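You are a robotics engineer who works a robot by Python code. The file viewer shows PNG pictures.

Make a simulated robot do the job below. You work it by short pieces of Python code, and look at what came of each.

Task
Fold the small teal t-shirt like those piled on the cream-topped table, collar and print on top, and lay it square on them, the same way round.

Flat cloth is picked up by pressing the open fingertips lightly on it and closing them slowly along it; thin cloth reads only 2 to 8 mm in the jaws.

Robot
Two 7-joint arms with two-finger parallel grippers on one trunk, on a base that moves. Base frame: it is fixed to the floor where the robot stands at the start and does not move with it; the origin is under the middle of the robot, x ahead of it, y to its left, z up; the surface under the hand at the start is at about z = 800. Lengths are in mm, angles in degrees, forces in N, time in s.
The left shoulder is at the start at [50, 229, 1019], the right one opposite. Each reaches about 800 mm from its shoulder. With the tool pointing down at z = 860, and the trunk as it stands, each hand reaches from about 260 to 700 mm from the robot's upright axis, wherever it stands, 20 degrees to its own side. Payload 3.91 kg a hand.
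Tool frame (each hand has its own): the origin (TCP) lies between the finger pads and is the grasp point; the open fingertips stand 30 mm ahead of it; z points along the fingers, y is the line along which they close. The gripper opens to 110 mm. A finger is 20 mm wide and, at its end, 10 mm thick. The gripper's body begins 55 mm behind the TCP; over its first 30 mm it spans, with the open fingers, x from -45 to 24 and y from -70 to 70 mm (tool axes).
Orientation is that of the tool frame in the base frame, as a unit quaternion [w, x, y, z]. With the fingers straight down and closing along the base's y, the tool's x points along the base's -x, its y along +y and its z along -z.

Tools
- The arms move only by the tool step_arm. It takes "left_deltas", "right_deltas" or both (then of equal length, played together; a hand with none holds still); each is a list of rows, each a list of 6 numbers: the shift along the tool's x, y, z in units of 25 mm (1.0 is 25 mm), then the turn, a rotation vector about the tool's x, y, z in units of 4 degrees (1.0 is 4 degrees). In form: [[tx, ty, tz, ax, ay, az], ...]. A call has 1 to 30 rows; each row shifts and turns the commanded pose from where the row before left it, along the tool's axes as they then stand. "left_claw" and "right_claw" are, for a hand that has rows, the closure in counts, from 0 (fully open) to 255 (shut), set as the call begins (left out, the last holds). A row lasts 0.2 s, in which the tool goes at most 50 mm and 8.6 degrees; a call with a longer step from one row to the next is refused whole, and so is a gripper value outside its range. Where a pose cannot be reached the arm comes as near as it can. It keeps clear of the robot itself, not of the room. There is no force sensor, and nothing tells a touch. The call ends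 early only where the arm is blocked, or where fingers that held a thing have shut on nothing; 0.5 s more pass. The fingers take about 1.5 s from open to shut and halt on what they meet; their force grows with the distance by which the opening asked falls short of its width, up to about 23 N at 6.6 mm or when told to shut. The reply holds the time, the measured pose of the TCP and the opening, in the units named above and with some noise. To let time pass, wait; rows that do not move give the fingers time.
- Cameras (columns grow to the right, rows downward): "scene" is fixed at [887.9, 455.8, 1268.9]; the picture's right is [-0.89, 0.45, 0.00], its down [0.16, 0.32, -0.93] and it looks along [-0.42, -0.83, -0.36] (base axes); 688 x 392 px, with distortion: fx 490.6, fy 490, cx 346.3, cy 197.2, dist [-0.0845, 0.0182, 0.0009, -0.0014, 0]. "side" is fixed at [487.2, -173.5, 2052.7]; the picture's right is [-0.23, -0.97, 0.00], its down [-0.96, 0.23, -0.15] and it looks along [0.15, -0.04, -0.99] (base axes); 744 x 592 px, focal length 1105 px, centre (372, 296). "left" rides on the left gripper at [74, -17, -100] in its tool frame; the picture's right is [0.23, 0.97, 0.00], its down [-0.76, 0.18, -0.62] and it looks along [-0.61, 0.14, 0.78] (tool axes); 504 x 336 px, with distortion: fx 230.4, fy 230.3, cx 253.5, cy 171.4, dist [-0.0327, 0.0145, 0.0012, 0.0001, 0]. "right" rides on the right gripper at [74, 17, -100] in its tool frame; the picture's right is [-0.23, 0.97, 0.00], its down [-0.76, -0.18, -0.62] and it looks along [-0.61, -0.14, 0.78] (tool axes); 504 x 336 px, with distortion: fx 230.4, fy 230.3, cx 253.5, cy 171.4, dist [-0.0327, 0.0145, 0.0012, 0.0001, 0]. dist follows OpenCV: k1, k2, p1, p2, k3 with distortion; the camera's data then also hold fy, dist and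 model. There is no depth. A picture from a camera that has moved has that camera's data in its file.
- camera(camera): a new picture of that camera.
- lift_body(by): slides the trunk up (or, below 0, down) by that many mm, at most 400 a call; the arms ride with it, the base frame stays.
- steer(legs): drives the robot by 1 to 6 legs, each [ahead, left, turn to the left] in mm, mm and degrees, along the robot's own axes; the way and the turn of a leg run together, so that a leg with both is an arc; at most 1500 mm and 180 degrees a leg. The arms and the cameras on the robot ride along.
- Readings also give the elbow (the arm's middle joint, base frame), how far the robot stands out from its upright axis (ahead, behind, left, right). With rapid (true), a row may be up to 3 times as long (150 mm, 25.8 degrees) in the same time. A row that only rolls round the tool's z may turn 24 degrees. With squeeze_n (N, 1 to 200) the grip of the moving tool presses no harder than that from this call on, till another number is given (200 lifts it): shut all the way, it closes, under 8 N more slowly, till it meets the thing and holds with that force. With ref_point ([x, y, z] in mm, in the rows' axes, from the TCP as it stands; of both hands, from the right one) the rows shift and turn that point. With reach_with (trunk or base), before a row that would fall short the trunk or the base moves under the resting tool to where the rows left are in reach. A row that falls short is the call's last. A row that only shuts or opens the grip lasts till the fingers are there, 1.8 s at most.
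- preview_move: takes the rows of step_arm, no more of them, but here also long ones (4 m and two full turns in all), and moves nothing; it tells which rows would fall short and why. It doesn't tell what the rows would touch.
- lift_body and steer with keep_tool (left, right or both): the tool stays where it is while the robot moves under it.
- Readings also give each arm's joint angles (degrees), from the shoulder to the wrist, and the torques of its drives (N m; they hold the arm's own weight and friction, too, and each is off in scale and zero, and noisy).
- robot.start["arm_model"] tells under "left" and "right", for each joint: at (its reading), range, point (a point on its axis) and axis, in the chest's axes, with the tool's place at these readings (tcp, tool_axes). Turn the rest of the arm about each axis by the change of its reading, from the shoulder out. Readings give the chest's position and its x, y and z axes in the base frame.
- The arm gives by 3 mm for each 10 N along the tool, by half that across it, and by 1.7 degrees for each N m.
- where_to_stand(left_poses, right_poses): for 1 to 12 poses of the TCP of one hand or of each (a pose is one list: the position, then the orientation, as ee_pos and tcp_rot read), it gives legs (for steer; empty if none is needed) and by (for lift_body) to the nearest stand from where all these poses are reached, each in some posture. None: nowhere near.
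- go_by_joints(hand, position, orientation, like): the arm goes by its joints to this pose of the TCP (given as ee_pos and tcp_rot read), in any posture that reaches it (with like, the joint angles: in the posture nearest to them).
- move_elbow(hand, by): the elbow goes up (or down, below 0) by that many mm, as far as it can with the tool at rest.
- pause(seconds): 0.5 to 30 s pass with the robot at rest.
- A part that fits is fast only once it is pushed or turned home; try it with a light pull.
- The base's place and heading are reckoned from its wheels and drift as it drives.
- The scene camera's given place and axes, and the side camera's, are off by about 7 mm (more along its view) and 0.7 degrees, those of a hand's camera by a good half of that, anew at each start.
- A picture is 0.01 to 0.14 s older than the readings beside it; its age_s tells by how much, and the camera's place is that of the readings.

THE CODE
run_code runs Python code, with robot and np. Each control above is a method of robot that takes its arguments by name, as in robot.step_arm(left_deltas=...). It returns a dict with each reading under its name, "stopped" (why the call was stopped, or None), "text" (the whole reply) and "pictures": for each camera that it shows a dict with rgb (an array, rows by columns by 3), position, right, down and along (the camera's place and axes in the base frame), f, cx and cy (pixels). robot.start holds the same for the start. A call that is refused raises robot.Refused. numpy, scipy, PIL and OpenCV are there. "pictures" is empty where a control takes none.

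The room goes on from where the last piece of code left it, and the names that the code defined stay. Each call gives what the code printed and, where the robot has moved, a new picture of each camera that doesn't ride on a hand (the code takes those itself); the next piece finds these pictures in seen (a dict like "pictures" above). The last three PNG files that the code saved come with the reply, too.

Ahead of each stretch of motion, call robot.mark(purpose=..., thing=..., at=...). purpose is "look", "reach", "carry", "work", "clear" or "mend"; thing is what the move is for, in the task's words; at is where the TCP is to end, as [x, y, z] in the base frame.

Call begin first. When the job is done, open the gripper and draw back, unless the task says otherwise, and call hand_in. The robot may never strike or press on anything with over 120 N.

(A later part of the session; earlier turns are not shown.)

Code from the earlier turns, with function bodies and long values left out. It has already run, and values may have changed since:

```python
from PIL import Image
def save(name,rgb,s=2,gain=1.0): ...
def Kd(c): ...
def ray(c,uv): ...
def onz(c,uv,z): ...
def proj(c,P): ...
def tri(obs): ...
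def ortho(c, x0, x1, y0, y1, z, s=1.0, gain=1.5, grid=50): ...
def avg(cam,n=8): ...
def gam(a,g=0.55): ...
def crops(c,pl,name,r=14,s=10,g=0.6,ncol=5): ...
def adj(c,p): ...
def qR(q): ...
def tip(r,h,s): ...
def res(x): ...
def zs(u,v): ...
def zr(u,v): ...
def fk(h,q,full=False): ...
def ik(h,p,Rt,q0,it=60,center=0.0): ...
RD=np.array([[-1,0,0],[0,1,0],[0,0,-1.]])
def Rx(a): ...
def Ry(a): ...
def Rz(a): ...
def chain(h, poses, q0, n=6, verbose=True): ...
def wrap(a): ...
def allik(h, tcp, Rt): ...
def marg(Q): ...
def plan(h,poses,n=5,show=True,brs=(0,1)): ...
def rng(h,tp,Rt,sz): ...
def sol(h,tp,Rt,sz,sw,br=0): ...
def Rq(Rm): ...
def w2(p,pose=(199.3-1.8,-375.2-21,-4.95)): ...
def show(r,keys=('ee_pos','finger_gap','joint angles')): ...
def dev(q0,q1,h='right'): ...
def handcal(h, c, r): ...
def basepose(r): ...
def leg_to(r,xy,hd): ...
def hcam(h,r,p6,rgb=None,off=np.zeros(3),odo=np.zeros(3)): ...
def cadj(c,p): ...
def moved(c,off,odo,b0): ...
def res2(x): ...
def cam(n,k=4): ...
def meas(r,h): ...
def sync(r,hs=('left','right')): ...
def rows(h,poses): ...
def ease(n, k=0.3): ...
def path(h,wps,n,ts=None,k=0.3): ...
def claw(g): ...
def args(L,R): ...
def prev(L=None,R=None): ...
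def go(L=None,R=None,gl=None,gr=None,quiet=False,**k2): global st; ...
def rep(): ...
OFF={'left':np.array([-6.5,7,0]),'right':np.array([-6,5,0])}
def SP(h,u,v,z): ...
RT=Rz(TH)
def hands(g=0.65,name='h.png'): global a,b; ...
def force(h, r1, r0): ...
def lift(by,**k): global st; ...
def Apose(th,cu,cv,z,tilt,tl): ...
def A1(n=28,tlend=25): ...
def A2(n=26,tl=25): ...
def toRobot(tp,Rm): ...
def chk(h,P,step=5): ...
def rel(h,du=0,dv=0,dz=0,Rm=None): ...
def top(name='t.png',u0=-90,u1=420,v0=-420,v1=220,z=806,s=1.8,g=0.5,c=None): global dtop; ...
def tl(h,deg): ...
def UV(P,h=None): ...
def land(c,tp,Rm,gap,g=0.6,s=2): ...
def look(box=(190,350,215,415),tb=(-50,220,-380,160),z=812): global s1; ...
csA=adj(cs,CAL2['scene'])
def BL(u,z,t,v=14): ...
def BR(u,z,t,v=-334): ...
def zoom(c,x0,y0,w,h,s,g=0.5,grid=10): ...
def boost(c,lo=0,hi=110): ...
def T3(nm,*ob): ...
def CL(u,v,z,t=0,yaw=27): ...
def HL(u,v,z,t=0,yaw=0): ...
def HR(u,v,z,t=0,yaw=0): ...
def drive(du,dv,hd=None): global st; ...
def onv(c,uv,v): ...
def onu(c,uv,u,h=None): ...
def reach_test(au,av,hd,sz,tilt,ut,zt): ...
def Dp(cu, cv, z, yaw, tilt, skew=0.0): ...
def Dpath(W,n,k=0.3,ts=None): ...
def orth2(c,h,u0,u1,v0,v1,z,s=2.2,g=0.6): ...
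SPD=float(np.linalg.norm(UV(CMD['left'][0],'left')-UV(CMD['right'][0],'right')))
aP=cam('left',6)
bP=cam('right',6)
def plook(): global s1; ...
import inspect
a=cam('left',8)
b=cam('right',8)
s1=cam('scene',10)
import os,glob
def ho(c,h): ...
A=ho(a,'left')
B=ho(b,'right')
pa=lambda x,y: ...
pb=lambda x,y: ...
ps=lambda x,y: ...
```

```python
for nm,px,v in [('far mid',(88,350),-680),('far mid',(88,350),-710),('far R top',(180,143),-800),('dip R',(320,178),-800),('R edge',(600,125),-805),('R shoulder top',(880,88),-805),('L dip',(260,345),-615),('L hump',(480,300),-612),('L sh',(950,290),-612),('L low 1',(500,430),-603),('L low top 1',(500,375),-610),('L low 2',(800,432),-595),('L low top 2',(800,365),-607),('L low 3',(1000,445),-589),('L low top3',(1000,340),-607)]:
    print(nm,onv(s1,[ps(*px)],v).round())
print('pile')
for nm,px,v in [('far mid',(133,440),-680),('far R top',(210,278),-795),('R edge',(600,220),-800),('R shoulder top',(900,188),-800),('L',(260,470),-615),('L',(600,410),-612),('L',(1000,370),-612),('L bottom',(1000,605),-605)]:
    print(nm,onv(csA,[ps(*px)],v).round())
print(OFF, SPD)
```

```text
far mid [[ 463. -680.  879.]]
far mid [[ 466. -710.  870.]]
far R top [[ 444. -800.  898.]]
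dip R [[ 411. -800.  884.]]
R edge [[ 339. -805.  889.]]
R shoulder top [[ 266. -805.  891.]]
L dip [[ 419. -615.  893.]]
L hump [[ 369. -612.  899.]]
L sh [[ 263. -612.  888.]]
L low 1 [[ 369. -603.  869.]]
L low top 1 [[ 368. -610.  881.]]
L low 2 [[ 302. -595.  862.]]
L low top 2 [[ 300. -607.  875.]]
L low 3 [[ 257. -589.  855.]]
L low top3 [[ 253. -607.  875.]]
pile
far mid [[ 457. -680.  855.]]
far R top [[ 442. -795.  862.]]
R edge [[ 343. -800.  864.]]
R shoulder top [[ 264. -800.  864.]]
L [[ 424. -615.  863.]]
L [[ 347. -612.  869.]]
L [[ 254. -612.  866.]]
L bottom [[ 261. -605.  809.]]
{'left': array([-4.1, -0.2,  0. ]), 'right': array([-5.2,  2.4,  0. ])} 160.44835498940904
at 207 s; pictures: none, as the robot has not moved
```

```python
def Sq(h,u,v,z,tilt):
    B_=RT@Rz(-90)@Rx(tilt)
    return (SP(h,u,v,z), B_@RD if h=='left' else B_@Rz(180)@RD)
for tl in (18,24,30):
    dz=26*(np.sin(np.radians(tl))-np.sin(np.radians(18)))
    L=path('left',[Sq('left',287,-578,945,tl),Sq('left',284,-565,885,tl),Sq('left',284,-568,852+dz*0.5,tl)],9)
    R=path('right',[Sq('right',287,-832,948,tl),Sq('right',284,-844,890,tl),Sq('right',284,-841,862+dz*0.5,tl)],9)
    r=prev(L,R)
    if 'every row is in reach' in r['text']:
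        print('tilt',tl)
        robot.mark(purpose='reach',thing='the flared side edges of the folded teal t-shirt',at=[float(x) for x in L[-1][0]])
        go(L,R); TL=tl
        hands(); s1=cam('scene',6); save('a.png',gam(s1['rgb'][100:215,70:240],0.55),7)
        break
```

```text
left_deltas 9 max step mm 27 deg 0.0
right_deltas 9 max step mm 25 deg 0.0
every row is in reach
tilt 18
t 210.5 stopped None chest [129.4, -854.6, 1079.7]
  left tip [ 731.5 -812.2  852.4] err [-0.7 -1.3  0.4] ang 0.1 gap 42.1 q [ 90  24 -94  80  76 -77 -32] tq [15.67, 0.93, 5.5, -0.23, -0.11, 0.24, -0.24]
  right tip [  708.3 -1080.9   862.8] err [ 0.4 -0.7  0.8] ang 0.3 gap 42.1 q [  99   33 -106   83   85  -68  -38] tq [14.28, -0.47, 5.86, -1.09, -0.37, 0.27, 0.09]
at 211 s; pictures: scene, side, h.png, a.png
```

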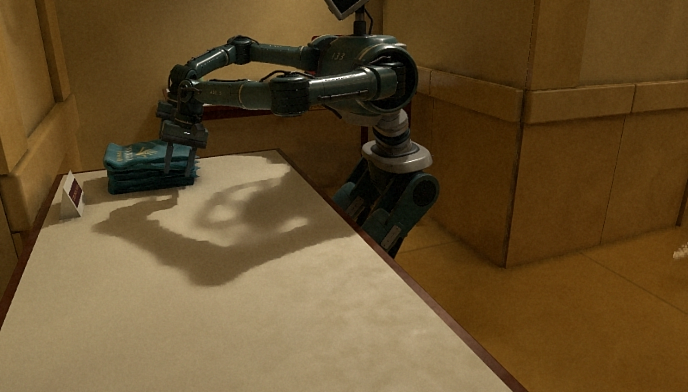

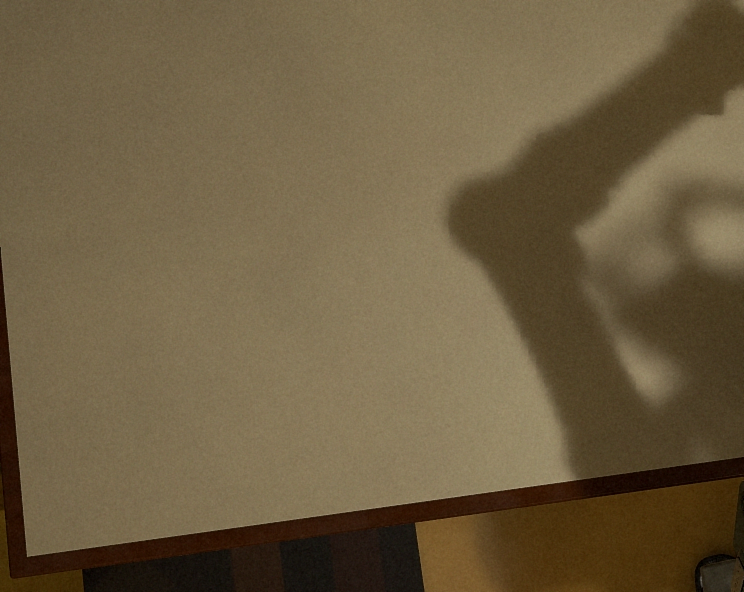

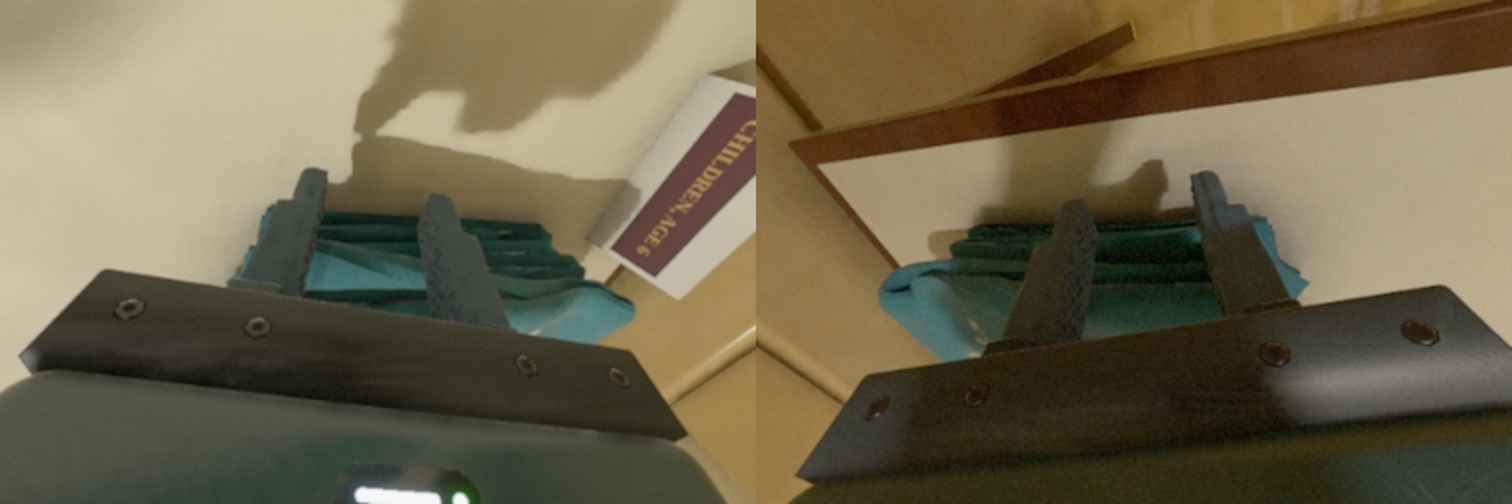

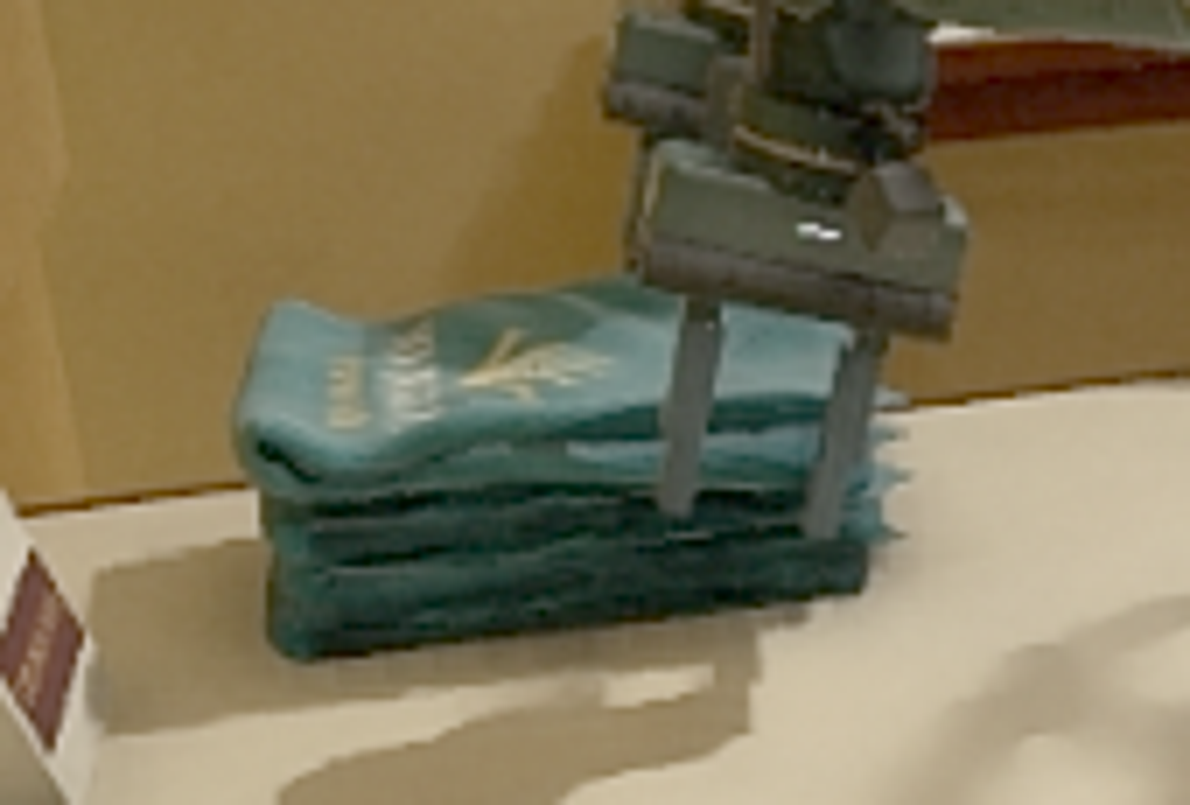

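```python
L=path('left',[Sq('left',284,-580,852,TL),Sq('left',284,-592,860,TL),Sq('left',284,-602,871,TL)],9)
R=path('right',[Sq('right',284,-831,862,TL),Sq('right',284,-824,866,TL),Sq('right',284,-819,872,TL)],9,ts=[0,.3,.65,1])
r=prev(L,R)
if 'every row is in reach' in r['text']:
    robot.mark(purpose='work',thing='square the folded teal t-shirt on the pile',at=[float(x) for x in L[-1][0]])
    go(L,R)
    hands(); s1=cam('scene',6); save('a.png',gam(s1['rgb'][100:215,70:240],0.55),7)
```

```text
left_deltas 9 max step mm 7 deg 0.0
right_deltas 9 max step mm 5 deg 0.0
every row is in reach
t 213.8 stopped None chest [129.1, -854.5, 1080.1]
  left tip [ 728.5 -845.9  871.2] err [-0.8 -1.1  0.2] ang 0.1 gap 41.3 q [ 92  19 -92  76  76 -79 -30] tq [14.9, 0.85, 4.7, -0.41, -0.18, 0.36, -0.25]
  right tip [  709.4 -1058.4   872.8] err [-0.3 -0.1  0.8] ang 0.3 gap 41.9 q [ 100   30 -105   82   85  -70  -36] tq [13.05, 0.29, 5.36, -0.49, -0.28, 0.27, 0.08]
at 214 s; pictures: scene, side, h.png, a.png
```

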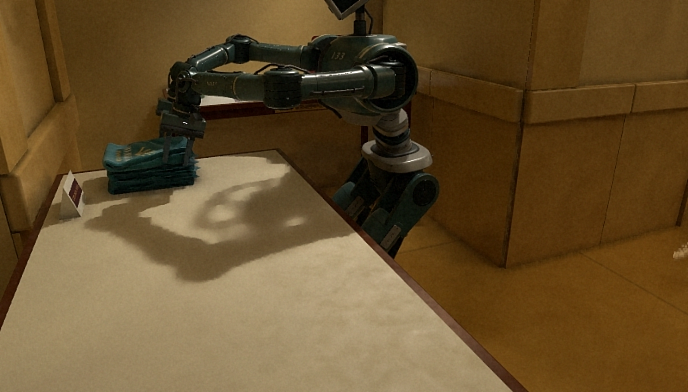

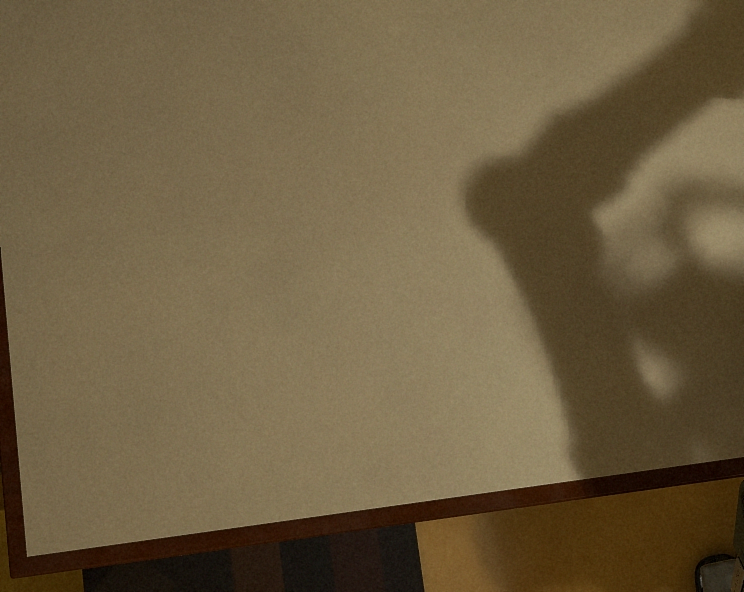

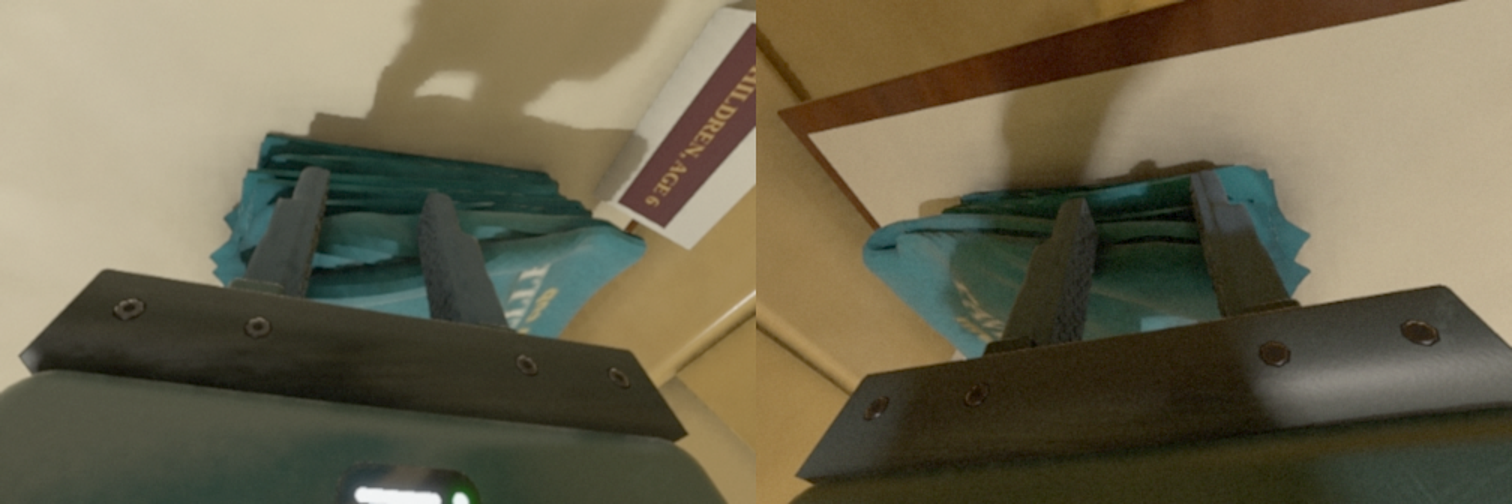

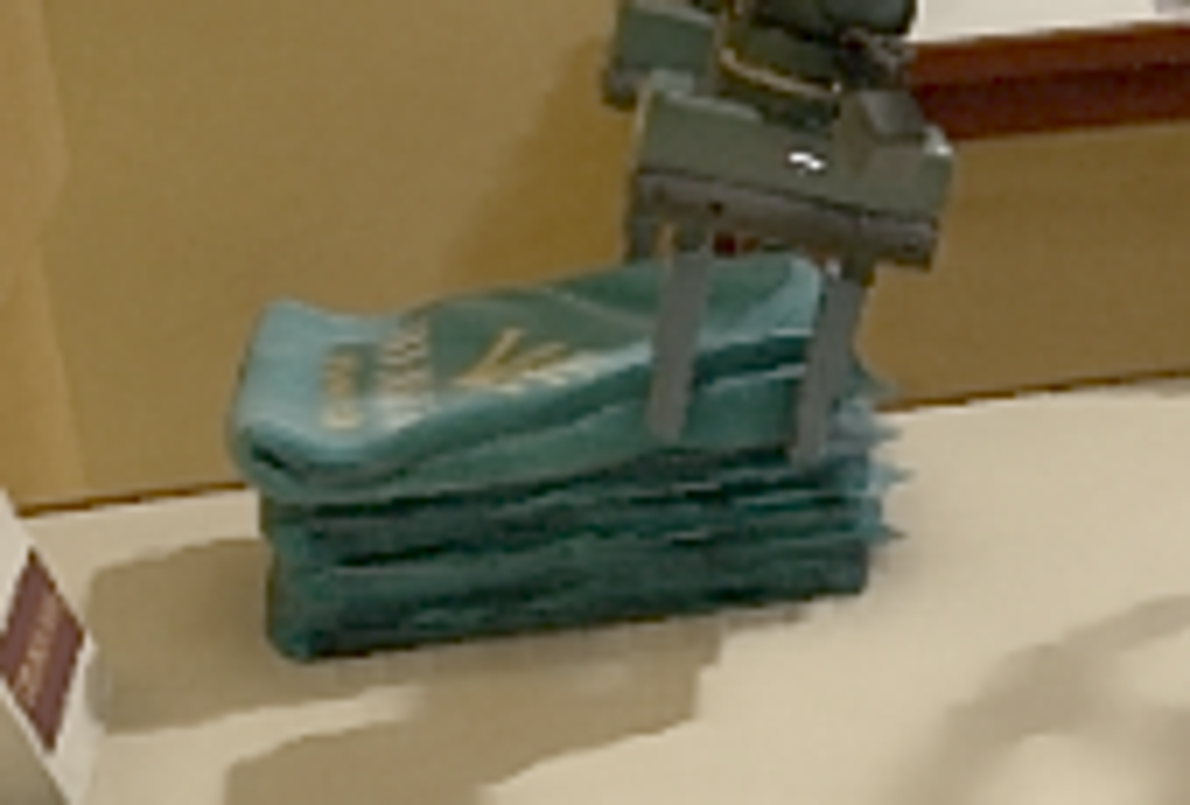

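```python
L=path('left',[Sq('left',284,-588,871,TL),Sq('left',284,-570,880,TL),Sq('left',282,-572,935,TL),Sq('left',275,-610,1005,TL)],12,ts=[0,.25,.45,.7,1])
R=path('right',[Sq('right',284,-829,873,TL),Sq('right',284,-841,884,TL),Sq('right',282,-838,938,TL),Sq('right',275,-805,1008,TL)],12,ts=[0,.25,.45,.7,1])
r=prev(L,R)
if 'every row is in reach' in r['text']:
    robot.mark(purpose='clear',thing='the folded teal t-shirt on the pile',at=[float(x) for x in L[-1][0]])
    go(L,R,100,100)
    plook()
```

```text
left_deltas 12 max step mm 28 deg 0.0
right_deltas 12 max step mm 28 deg 0.0
every row is in reach
t 217.6 stopped None chest [129.3, -854.6, 1079.8]
  left tip [ 719.  -853.3 1005.2] err [-0.7 -1.4  0.2] ang 0.3 gap 100.6 q [104  16 -86  72  85 -92 -34] tq [15.77, 2.0, 4.77, -1.03, 0.03, 0.17, -0.31]
  right tip [  701.9 -1044.5  1007.8] err [ 0.  -1.  -0.2] ang 0.2 gap 100.4 q [112  27 -99  78  95 -84 -40] tq [14.22, 0.1, 5.7, -1.72, -0.34, 0.26, 0.05]
at 218 s; pictures: scene, side, h.png, a.png, t.png
```

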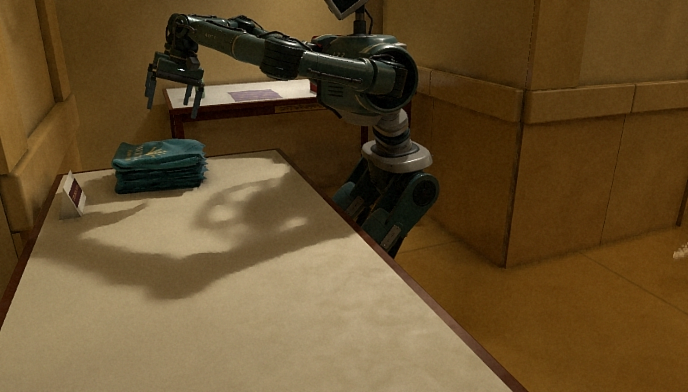

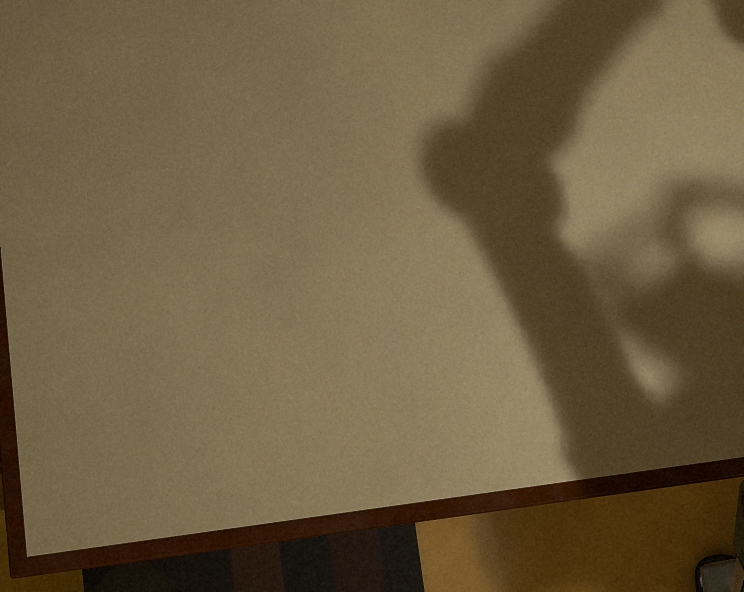

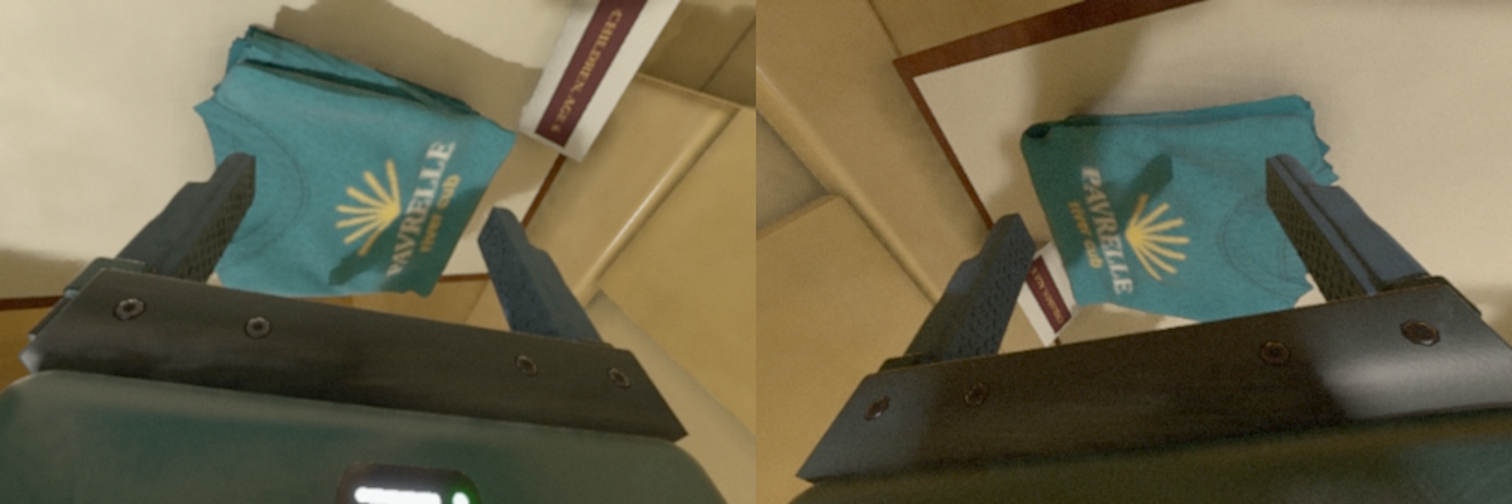

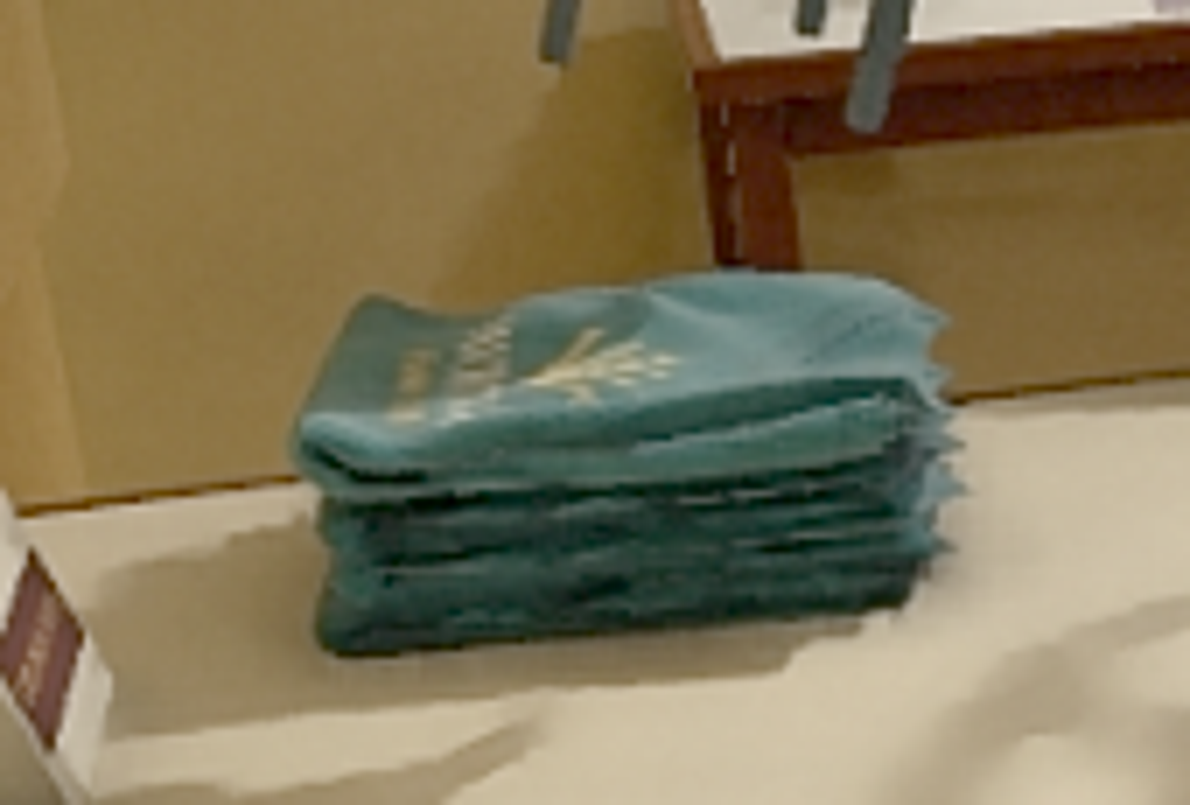

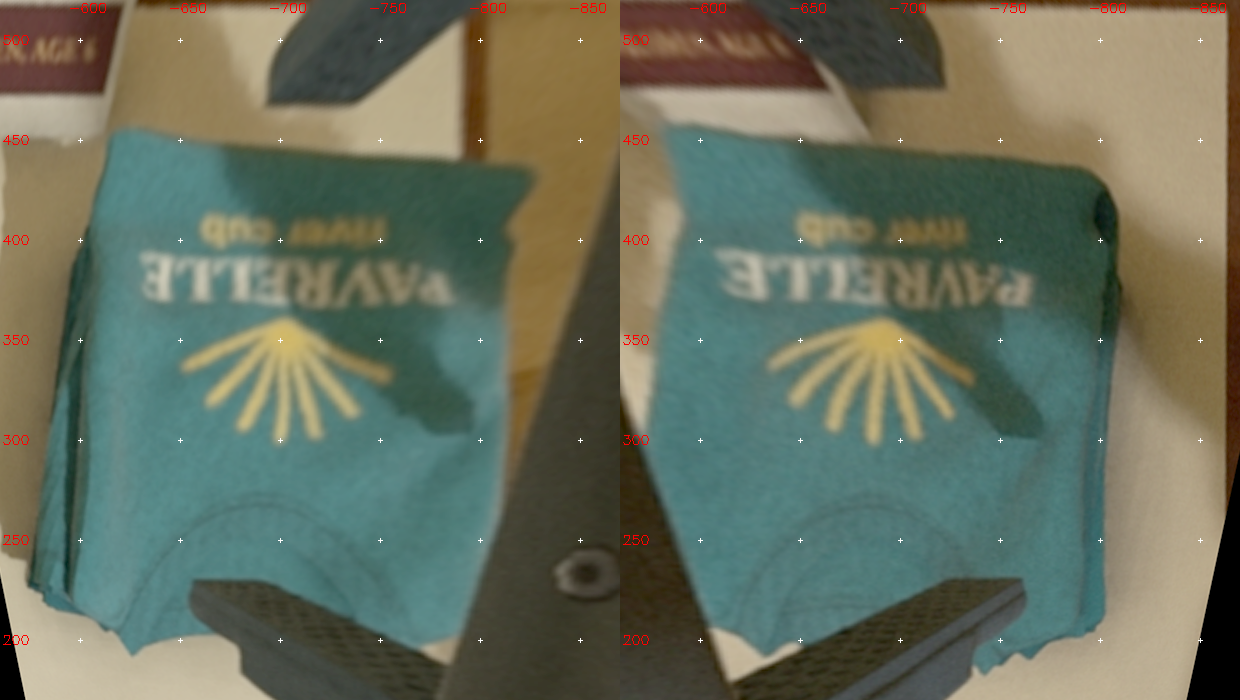

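```python
A0,B0=A,B
a=cam('left',8); b=cam('right',8); s2=cam('scene',10)
A=ho(a,'left'); B=ho(b,'right')
save('a.png',gam(a['rgb'][0:215,115:375],0.6),5)
save('b.png',gam(b['rgb'][30:235,150:410],0.6),5)
save('c.png',gam(s2['rgb'][130:200,100:215],0.5),11)
```

```text
at 218 s; pictures: a.png, b.png, c.png
```

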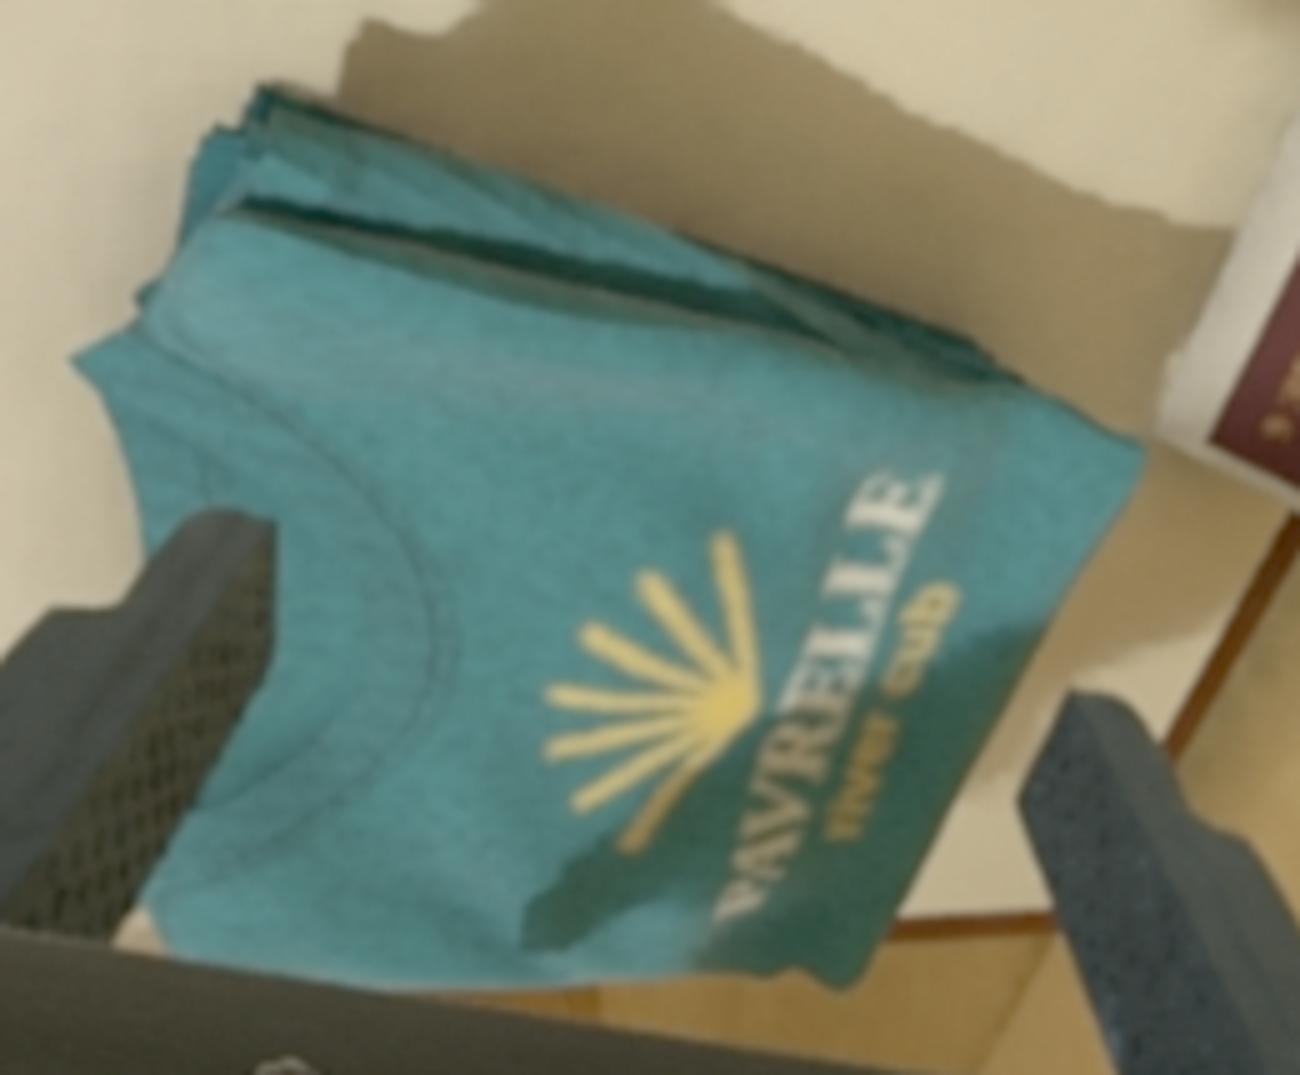

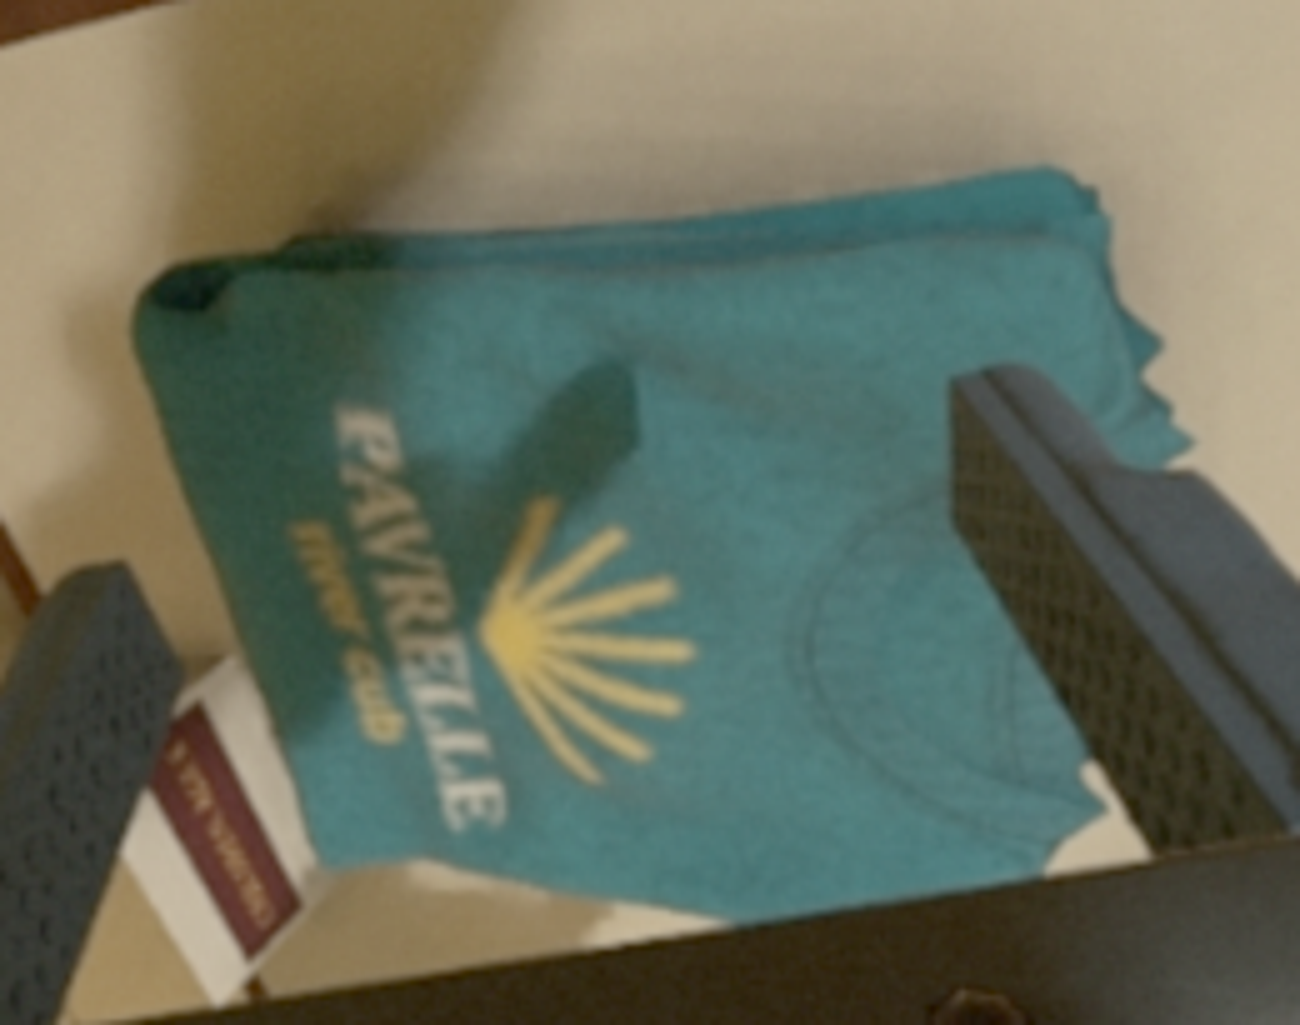

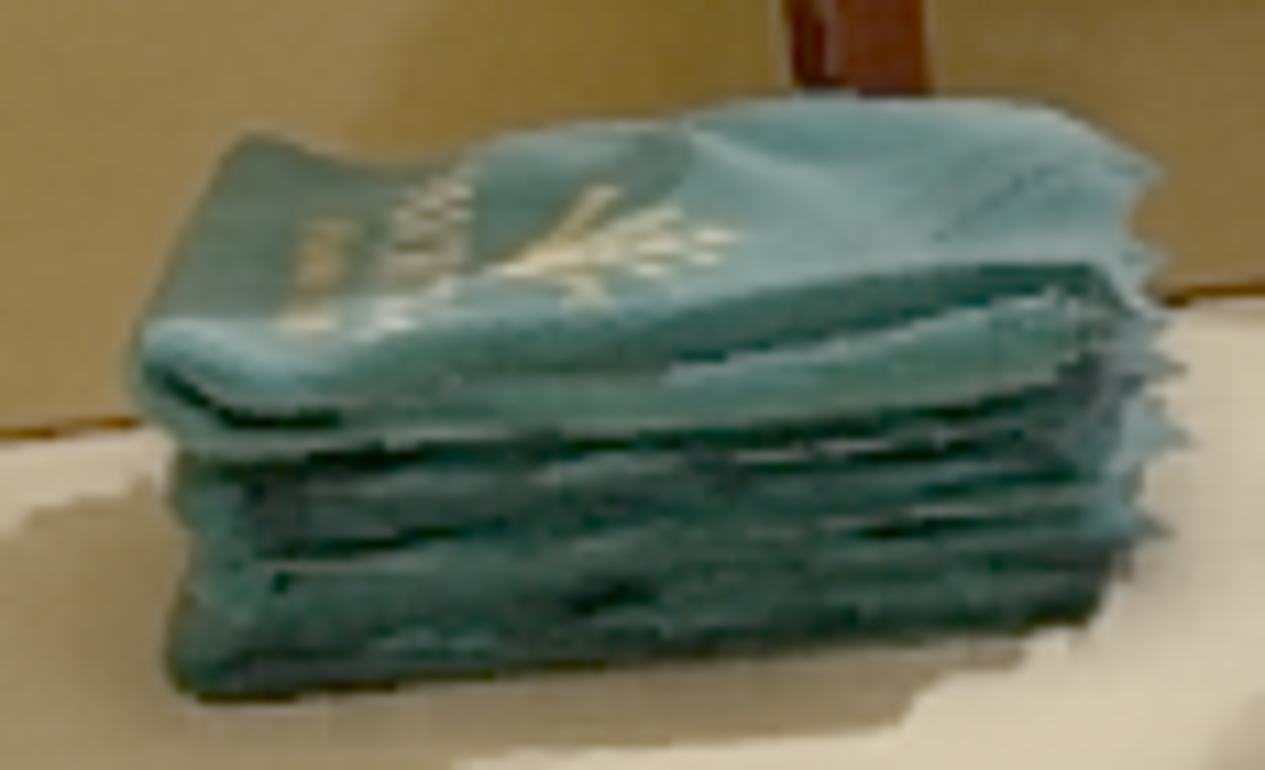

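```python
pb2=lambda x,y:(150+(x+.5)/5-.5,30+(y+.5)/5-.5)
ps2=lambda x,y:(100+(x+.5)/11-.5,130+(y+.5)/11-.5)
print('shirt now')
T3('left collar tip',(A,pa(70,360)),(B,pb2(1107,808)))
T3('right collar tip',(B,pb2(1195,442)),(s2,ps2(1165,175)))
T3('mid ray',(A,pa(545,695)),(B,pb2(694,652)))
T3('shell base',(A,pa(760,708)),(B,pb2(480,632)))
T3('left ray',(A,pa(723,533)),(B,pb2(600,782)))
T3('right ray',(A,pa(625,852)),(B,pb2(546,498)))
T3('fold corner L',(A,pa(1142,445)),(B,pb2(322,868)))
T3('fold corner R',(A,pa(845,988)),(s2,ps2(245,135)))
T3('hem corner L',(A,pa(275,105)),(s2,ps2(1060,370)))
T3('shoulder L',(A,pa(225,212)),(s2,ps2(1095,265)))
print('R shoulder',UV(onz(B,[pb2(1050,237)],885)).round(),'R lower',UV(onz(B,[pb2(1045,167)],845)).round())
print('pile before/after')
T3('pile corner jag L before',(A0,pa(208,158)),(csA,ps(1108,455)))
T3('pile corner jag L after',(A,pa(218,125)),(s2,ps2(1140,475)))
T3('pile low collar tip R before',(B0,pb(1153,262)),(A0,pa(152,797)))
for nm,p0,p1 in [('far left bottom',(200,712),(215,700)),('near left bottom',(1078,602),(1088,622))]:
    print(nm,UV(onz(s1 if False else csA,[ps(*p0)],805)).round(),UV(onz(s2,[ps2(*p1)],805)).round())
for z in (815,830,845):
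    print(z,'R tip',UV(onz(B0,[pb(1153,262)],z)).round(),UV(onz(B,[pb2(1162,343)],z)).round(),'R jag',UV(onz(B0,[pb(1055,95)],z)).round(),UV(onz(B,[pb2(1097,190)],z)).round(),
      'L jag',UV(onz(A0,[pa(208,158)],z)).round(),UV(onz(A,[pa(218,125)],z)).round(),'L far',UV(onz(A0,[pa(975,288)],z)).round(),UV(onz(A,[pa(965,335)],z)).round())
```

```text
shirt now
left collar tip [ 191.4 -627.9] 866.5 [0.4, 0.4]
right collar tip [ 183.3 -742.9] 873.1 [0.8, 0.8]
mid ray [ 294.9 -693.8] 882.1 [0.1, 0.1]
shell base [ 357.4 -698.2] 878.9 [0.4, 0.4]
left ray [ 330.7 -645.5] 883.7 [0.5, 0.5]
right ray [ 324.7 -744. ] 885.6 [0.5, 0.5]
fold corner L [ 434.5 -608.9] 893.7 [2.0, 2.0]
fold corner R [ 413.4 -800.3] 895.5 [0.9, 0.9]
hem corner L [ 229.5 -576. ] 874.0 [0.0, 0.0]
shoulder L [ 219.1 -590.1] 894.8 [1.6, 1.6]
R shoulder [[ 213. -793.]] R lower [[ 213. -794.]]
pile before/after
pile corner jag L before [ 233.1 -609.3] 842.4 [1.9, 1.9]
pile corner jag L after [ 216.6 -585.9] 842.2 [3.6, 3.6]
pile low collar tip R before [ 215.5 -774.5] 838.4 [0.4, 0.4]
far left bottom [[ 447. -617.]] [[ 431. -618.]]
near left bottom [[ 243. -610.]] [[ 229. -589.]]
815 R tip [[ 213. -767.]] [[ 183. -739.]] R jag [[ 235. -805.]] [[ 200. -778.]] L jag [[ 235. -615.]] [[ 220. -591.]] L far [[ 439. -612.]] [[ 423. -608.]]
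830 R tip [[ 214. -772.]] [[ 185. -746.]] R jag [[ 235. -808.]] [[ 201. -783.]] L jag [[ 235. -612.]] [[ 220. -588.]] L far [[ 429. -610.]] [[ 413. -605.]]
845 R tip [[ 216. -776.]] [[ 187. -753.]] R jag [[ 235. -811.]] [[ 202. -788.]] L jag [[ 235. -609.]] [[ 220. -586.]] L far [[ 419. -607.]] [[ 403. -601.]]
at 218 s; pictures: none, as the robot has not moved
```

```python
L=path('left',[Sq('left',130,-585,1025,22)],8)
R=path('right',[Sq('right',130,-825,1028,22)],8)
r=prev(L,R)
if 'every row is in reach' in r['text']:
    robot.mark(purpose='clear',thing='the folded teal t-shirt on the pile',at=[float(x) for x in L[-1][0]])
    go(L,R,110,110)
    hands(); s3=cam('scene',10); save('c.png',gam(s3['rgb'][130:200,100:215],0.5),11)
    print('change in pile picture',np.abs(s3['rgb'][138:195,108:208].astype(float)-s2['rgb'][138:195,108:208]).mean())
```

```text
left_deltas 8 max step mm 26 deg 0.7
right_deltas 8 max step mm 25 deg 0.7
every row is in reach
t 220.2 stopped None chest [129.3, -854.7, 1078.4]
  left tip [ 576.9 -815.6 1025.3] err [-0.5 -1.   0.3] ang 0.2 gap 110.0 q [110  31 -83 112  90 -96  -9] tq [11.27, 0.8, 4.39, -2.1, -0.2, 0.18, -0.29]
  right tip [  555.2 -1052.4  1028. ] err [-0.5 -1.3  0. ] ang 0.2 gap 110.0 q [122  45 -97 117  97 -87 -19] tq [10.67, -1.64, 5.53, -2.76, -0.34, 0.07, 0.02]
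change in pile picture 8.76157894736842
at 220 s; pictures: scene, side, h.png, c.png
```

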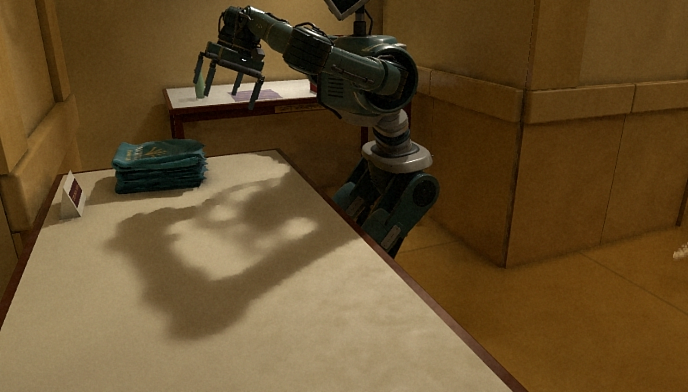

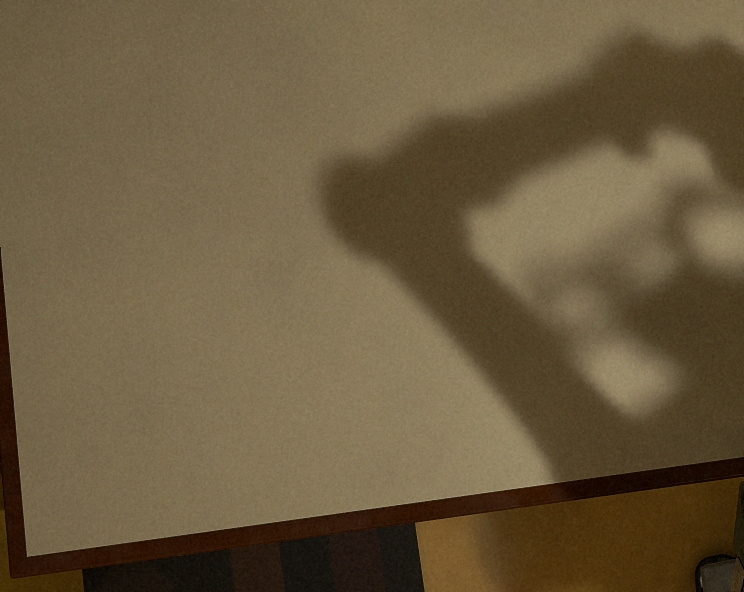

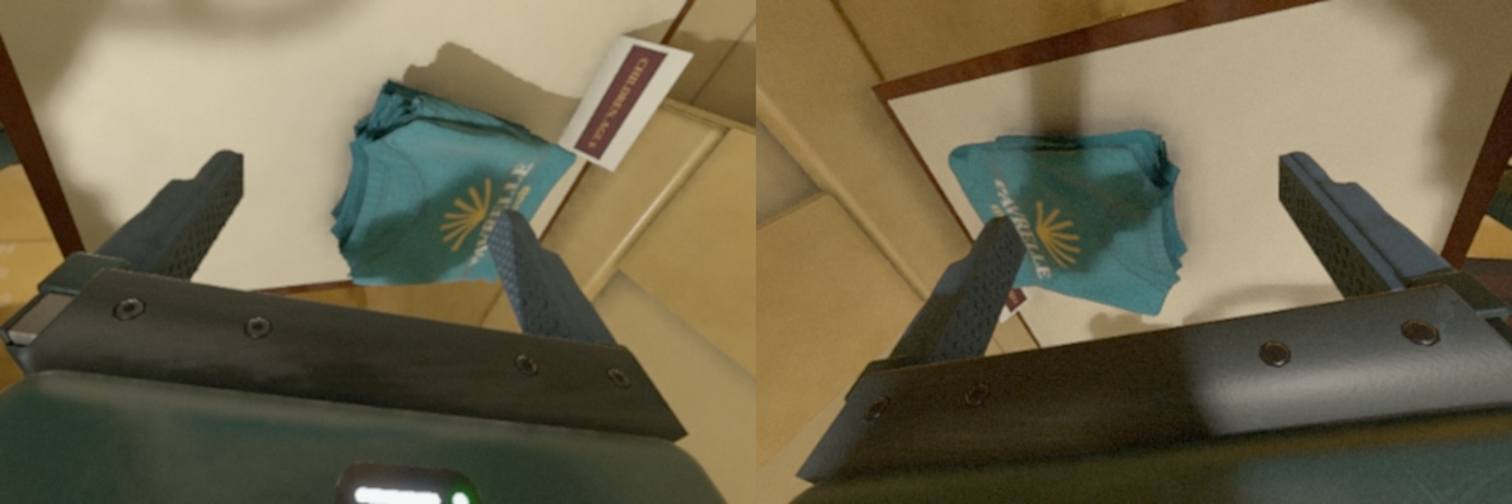

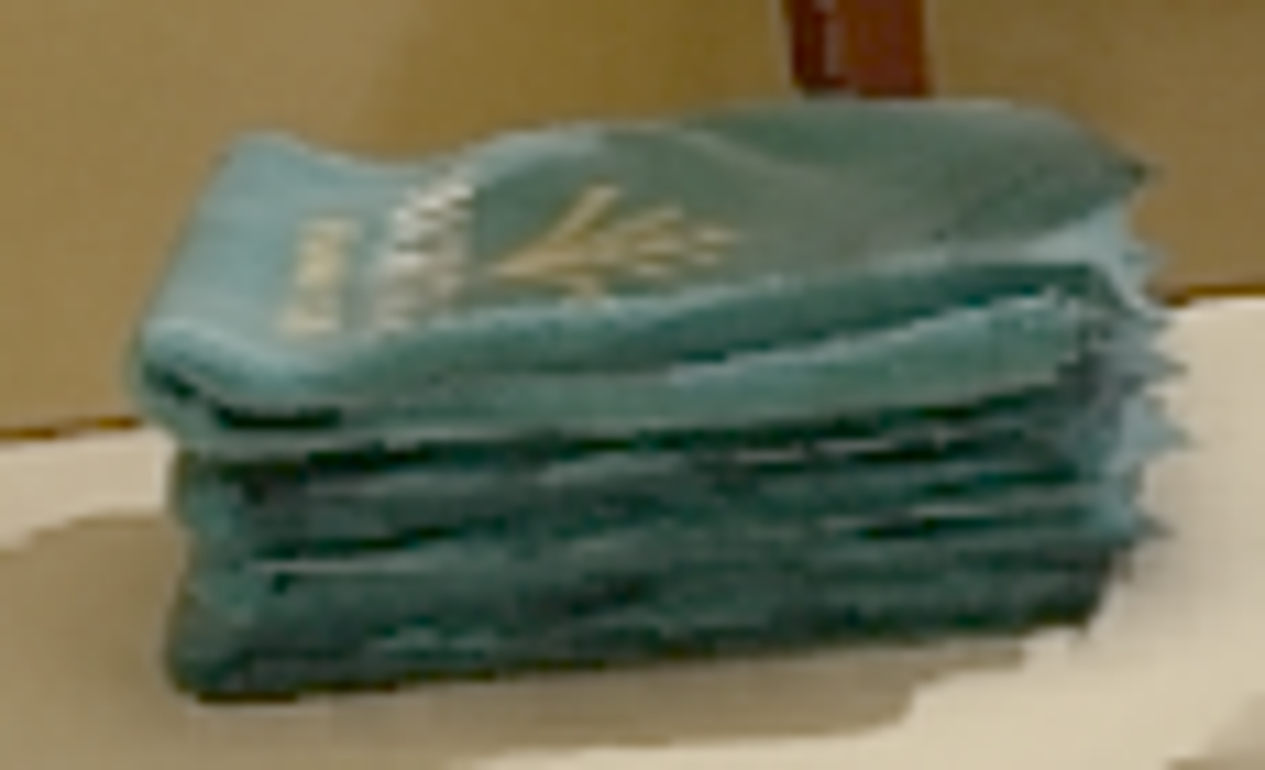

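Request:
hand_in()

```text
Handed in.
```

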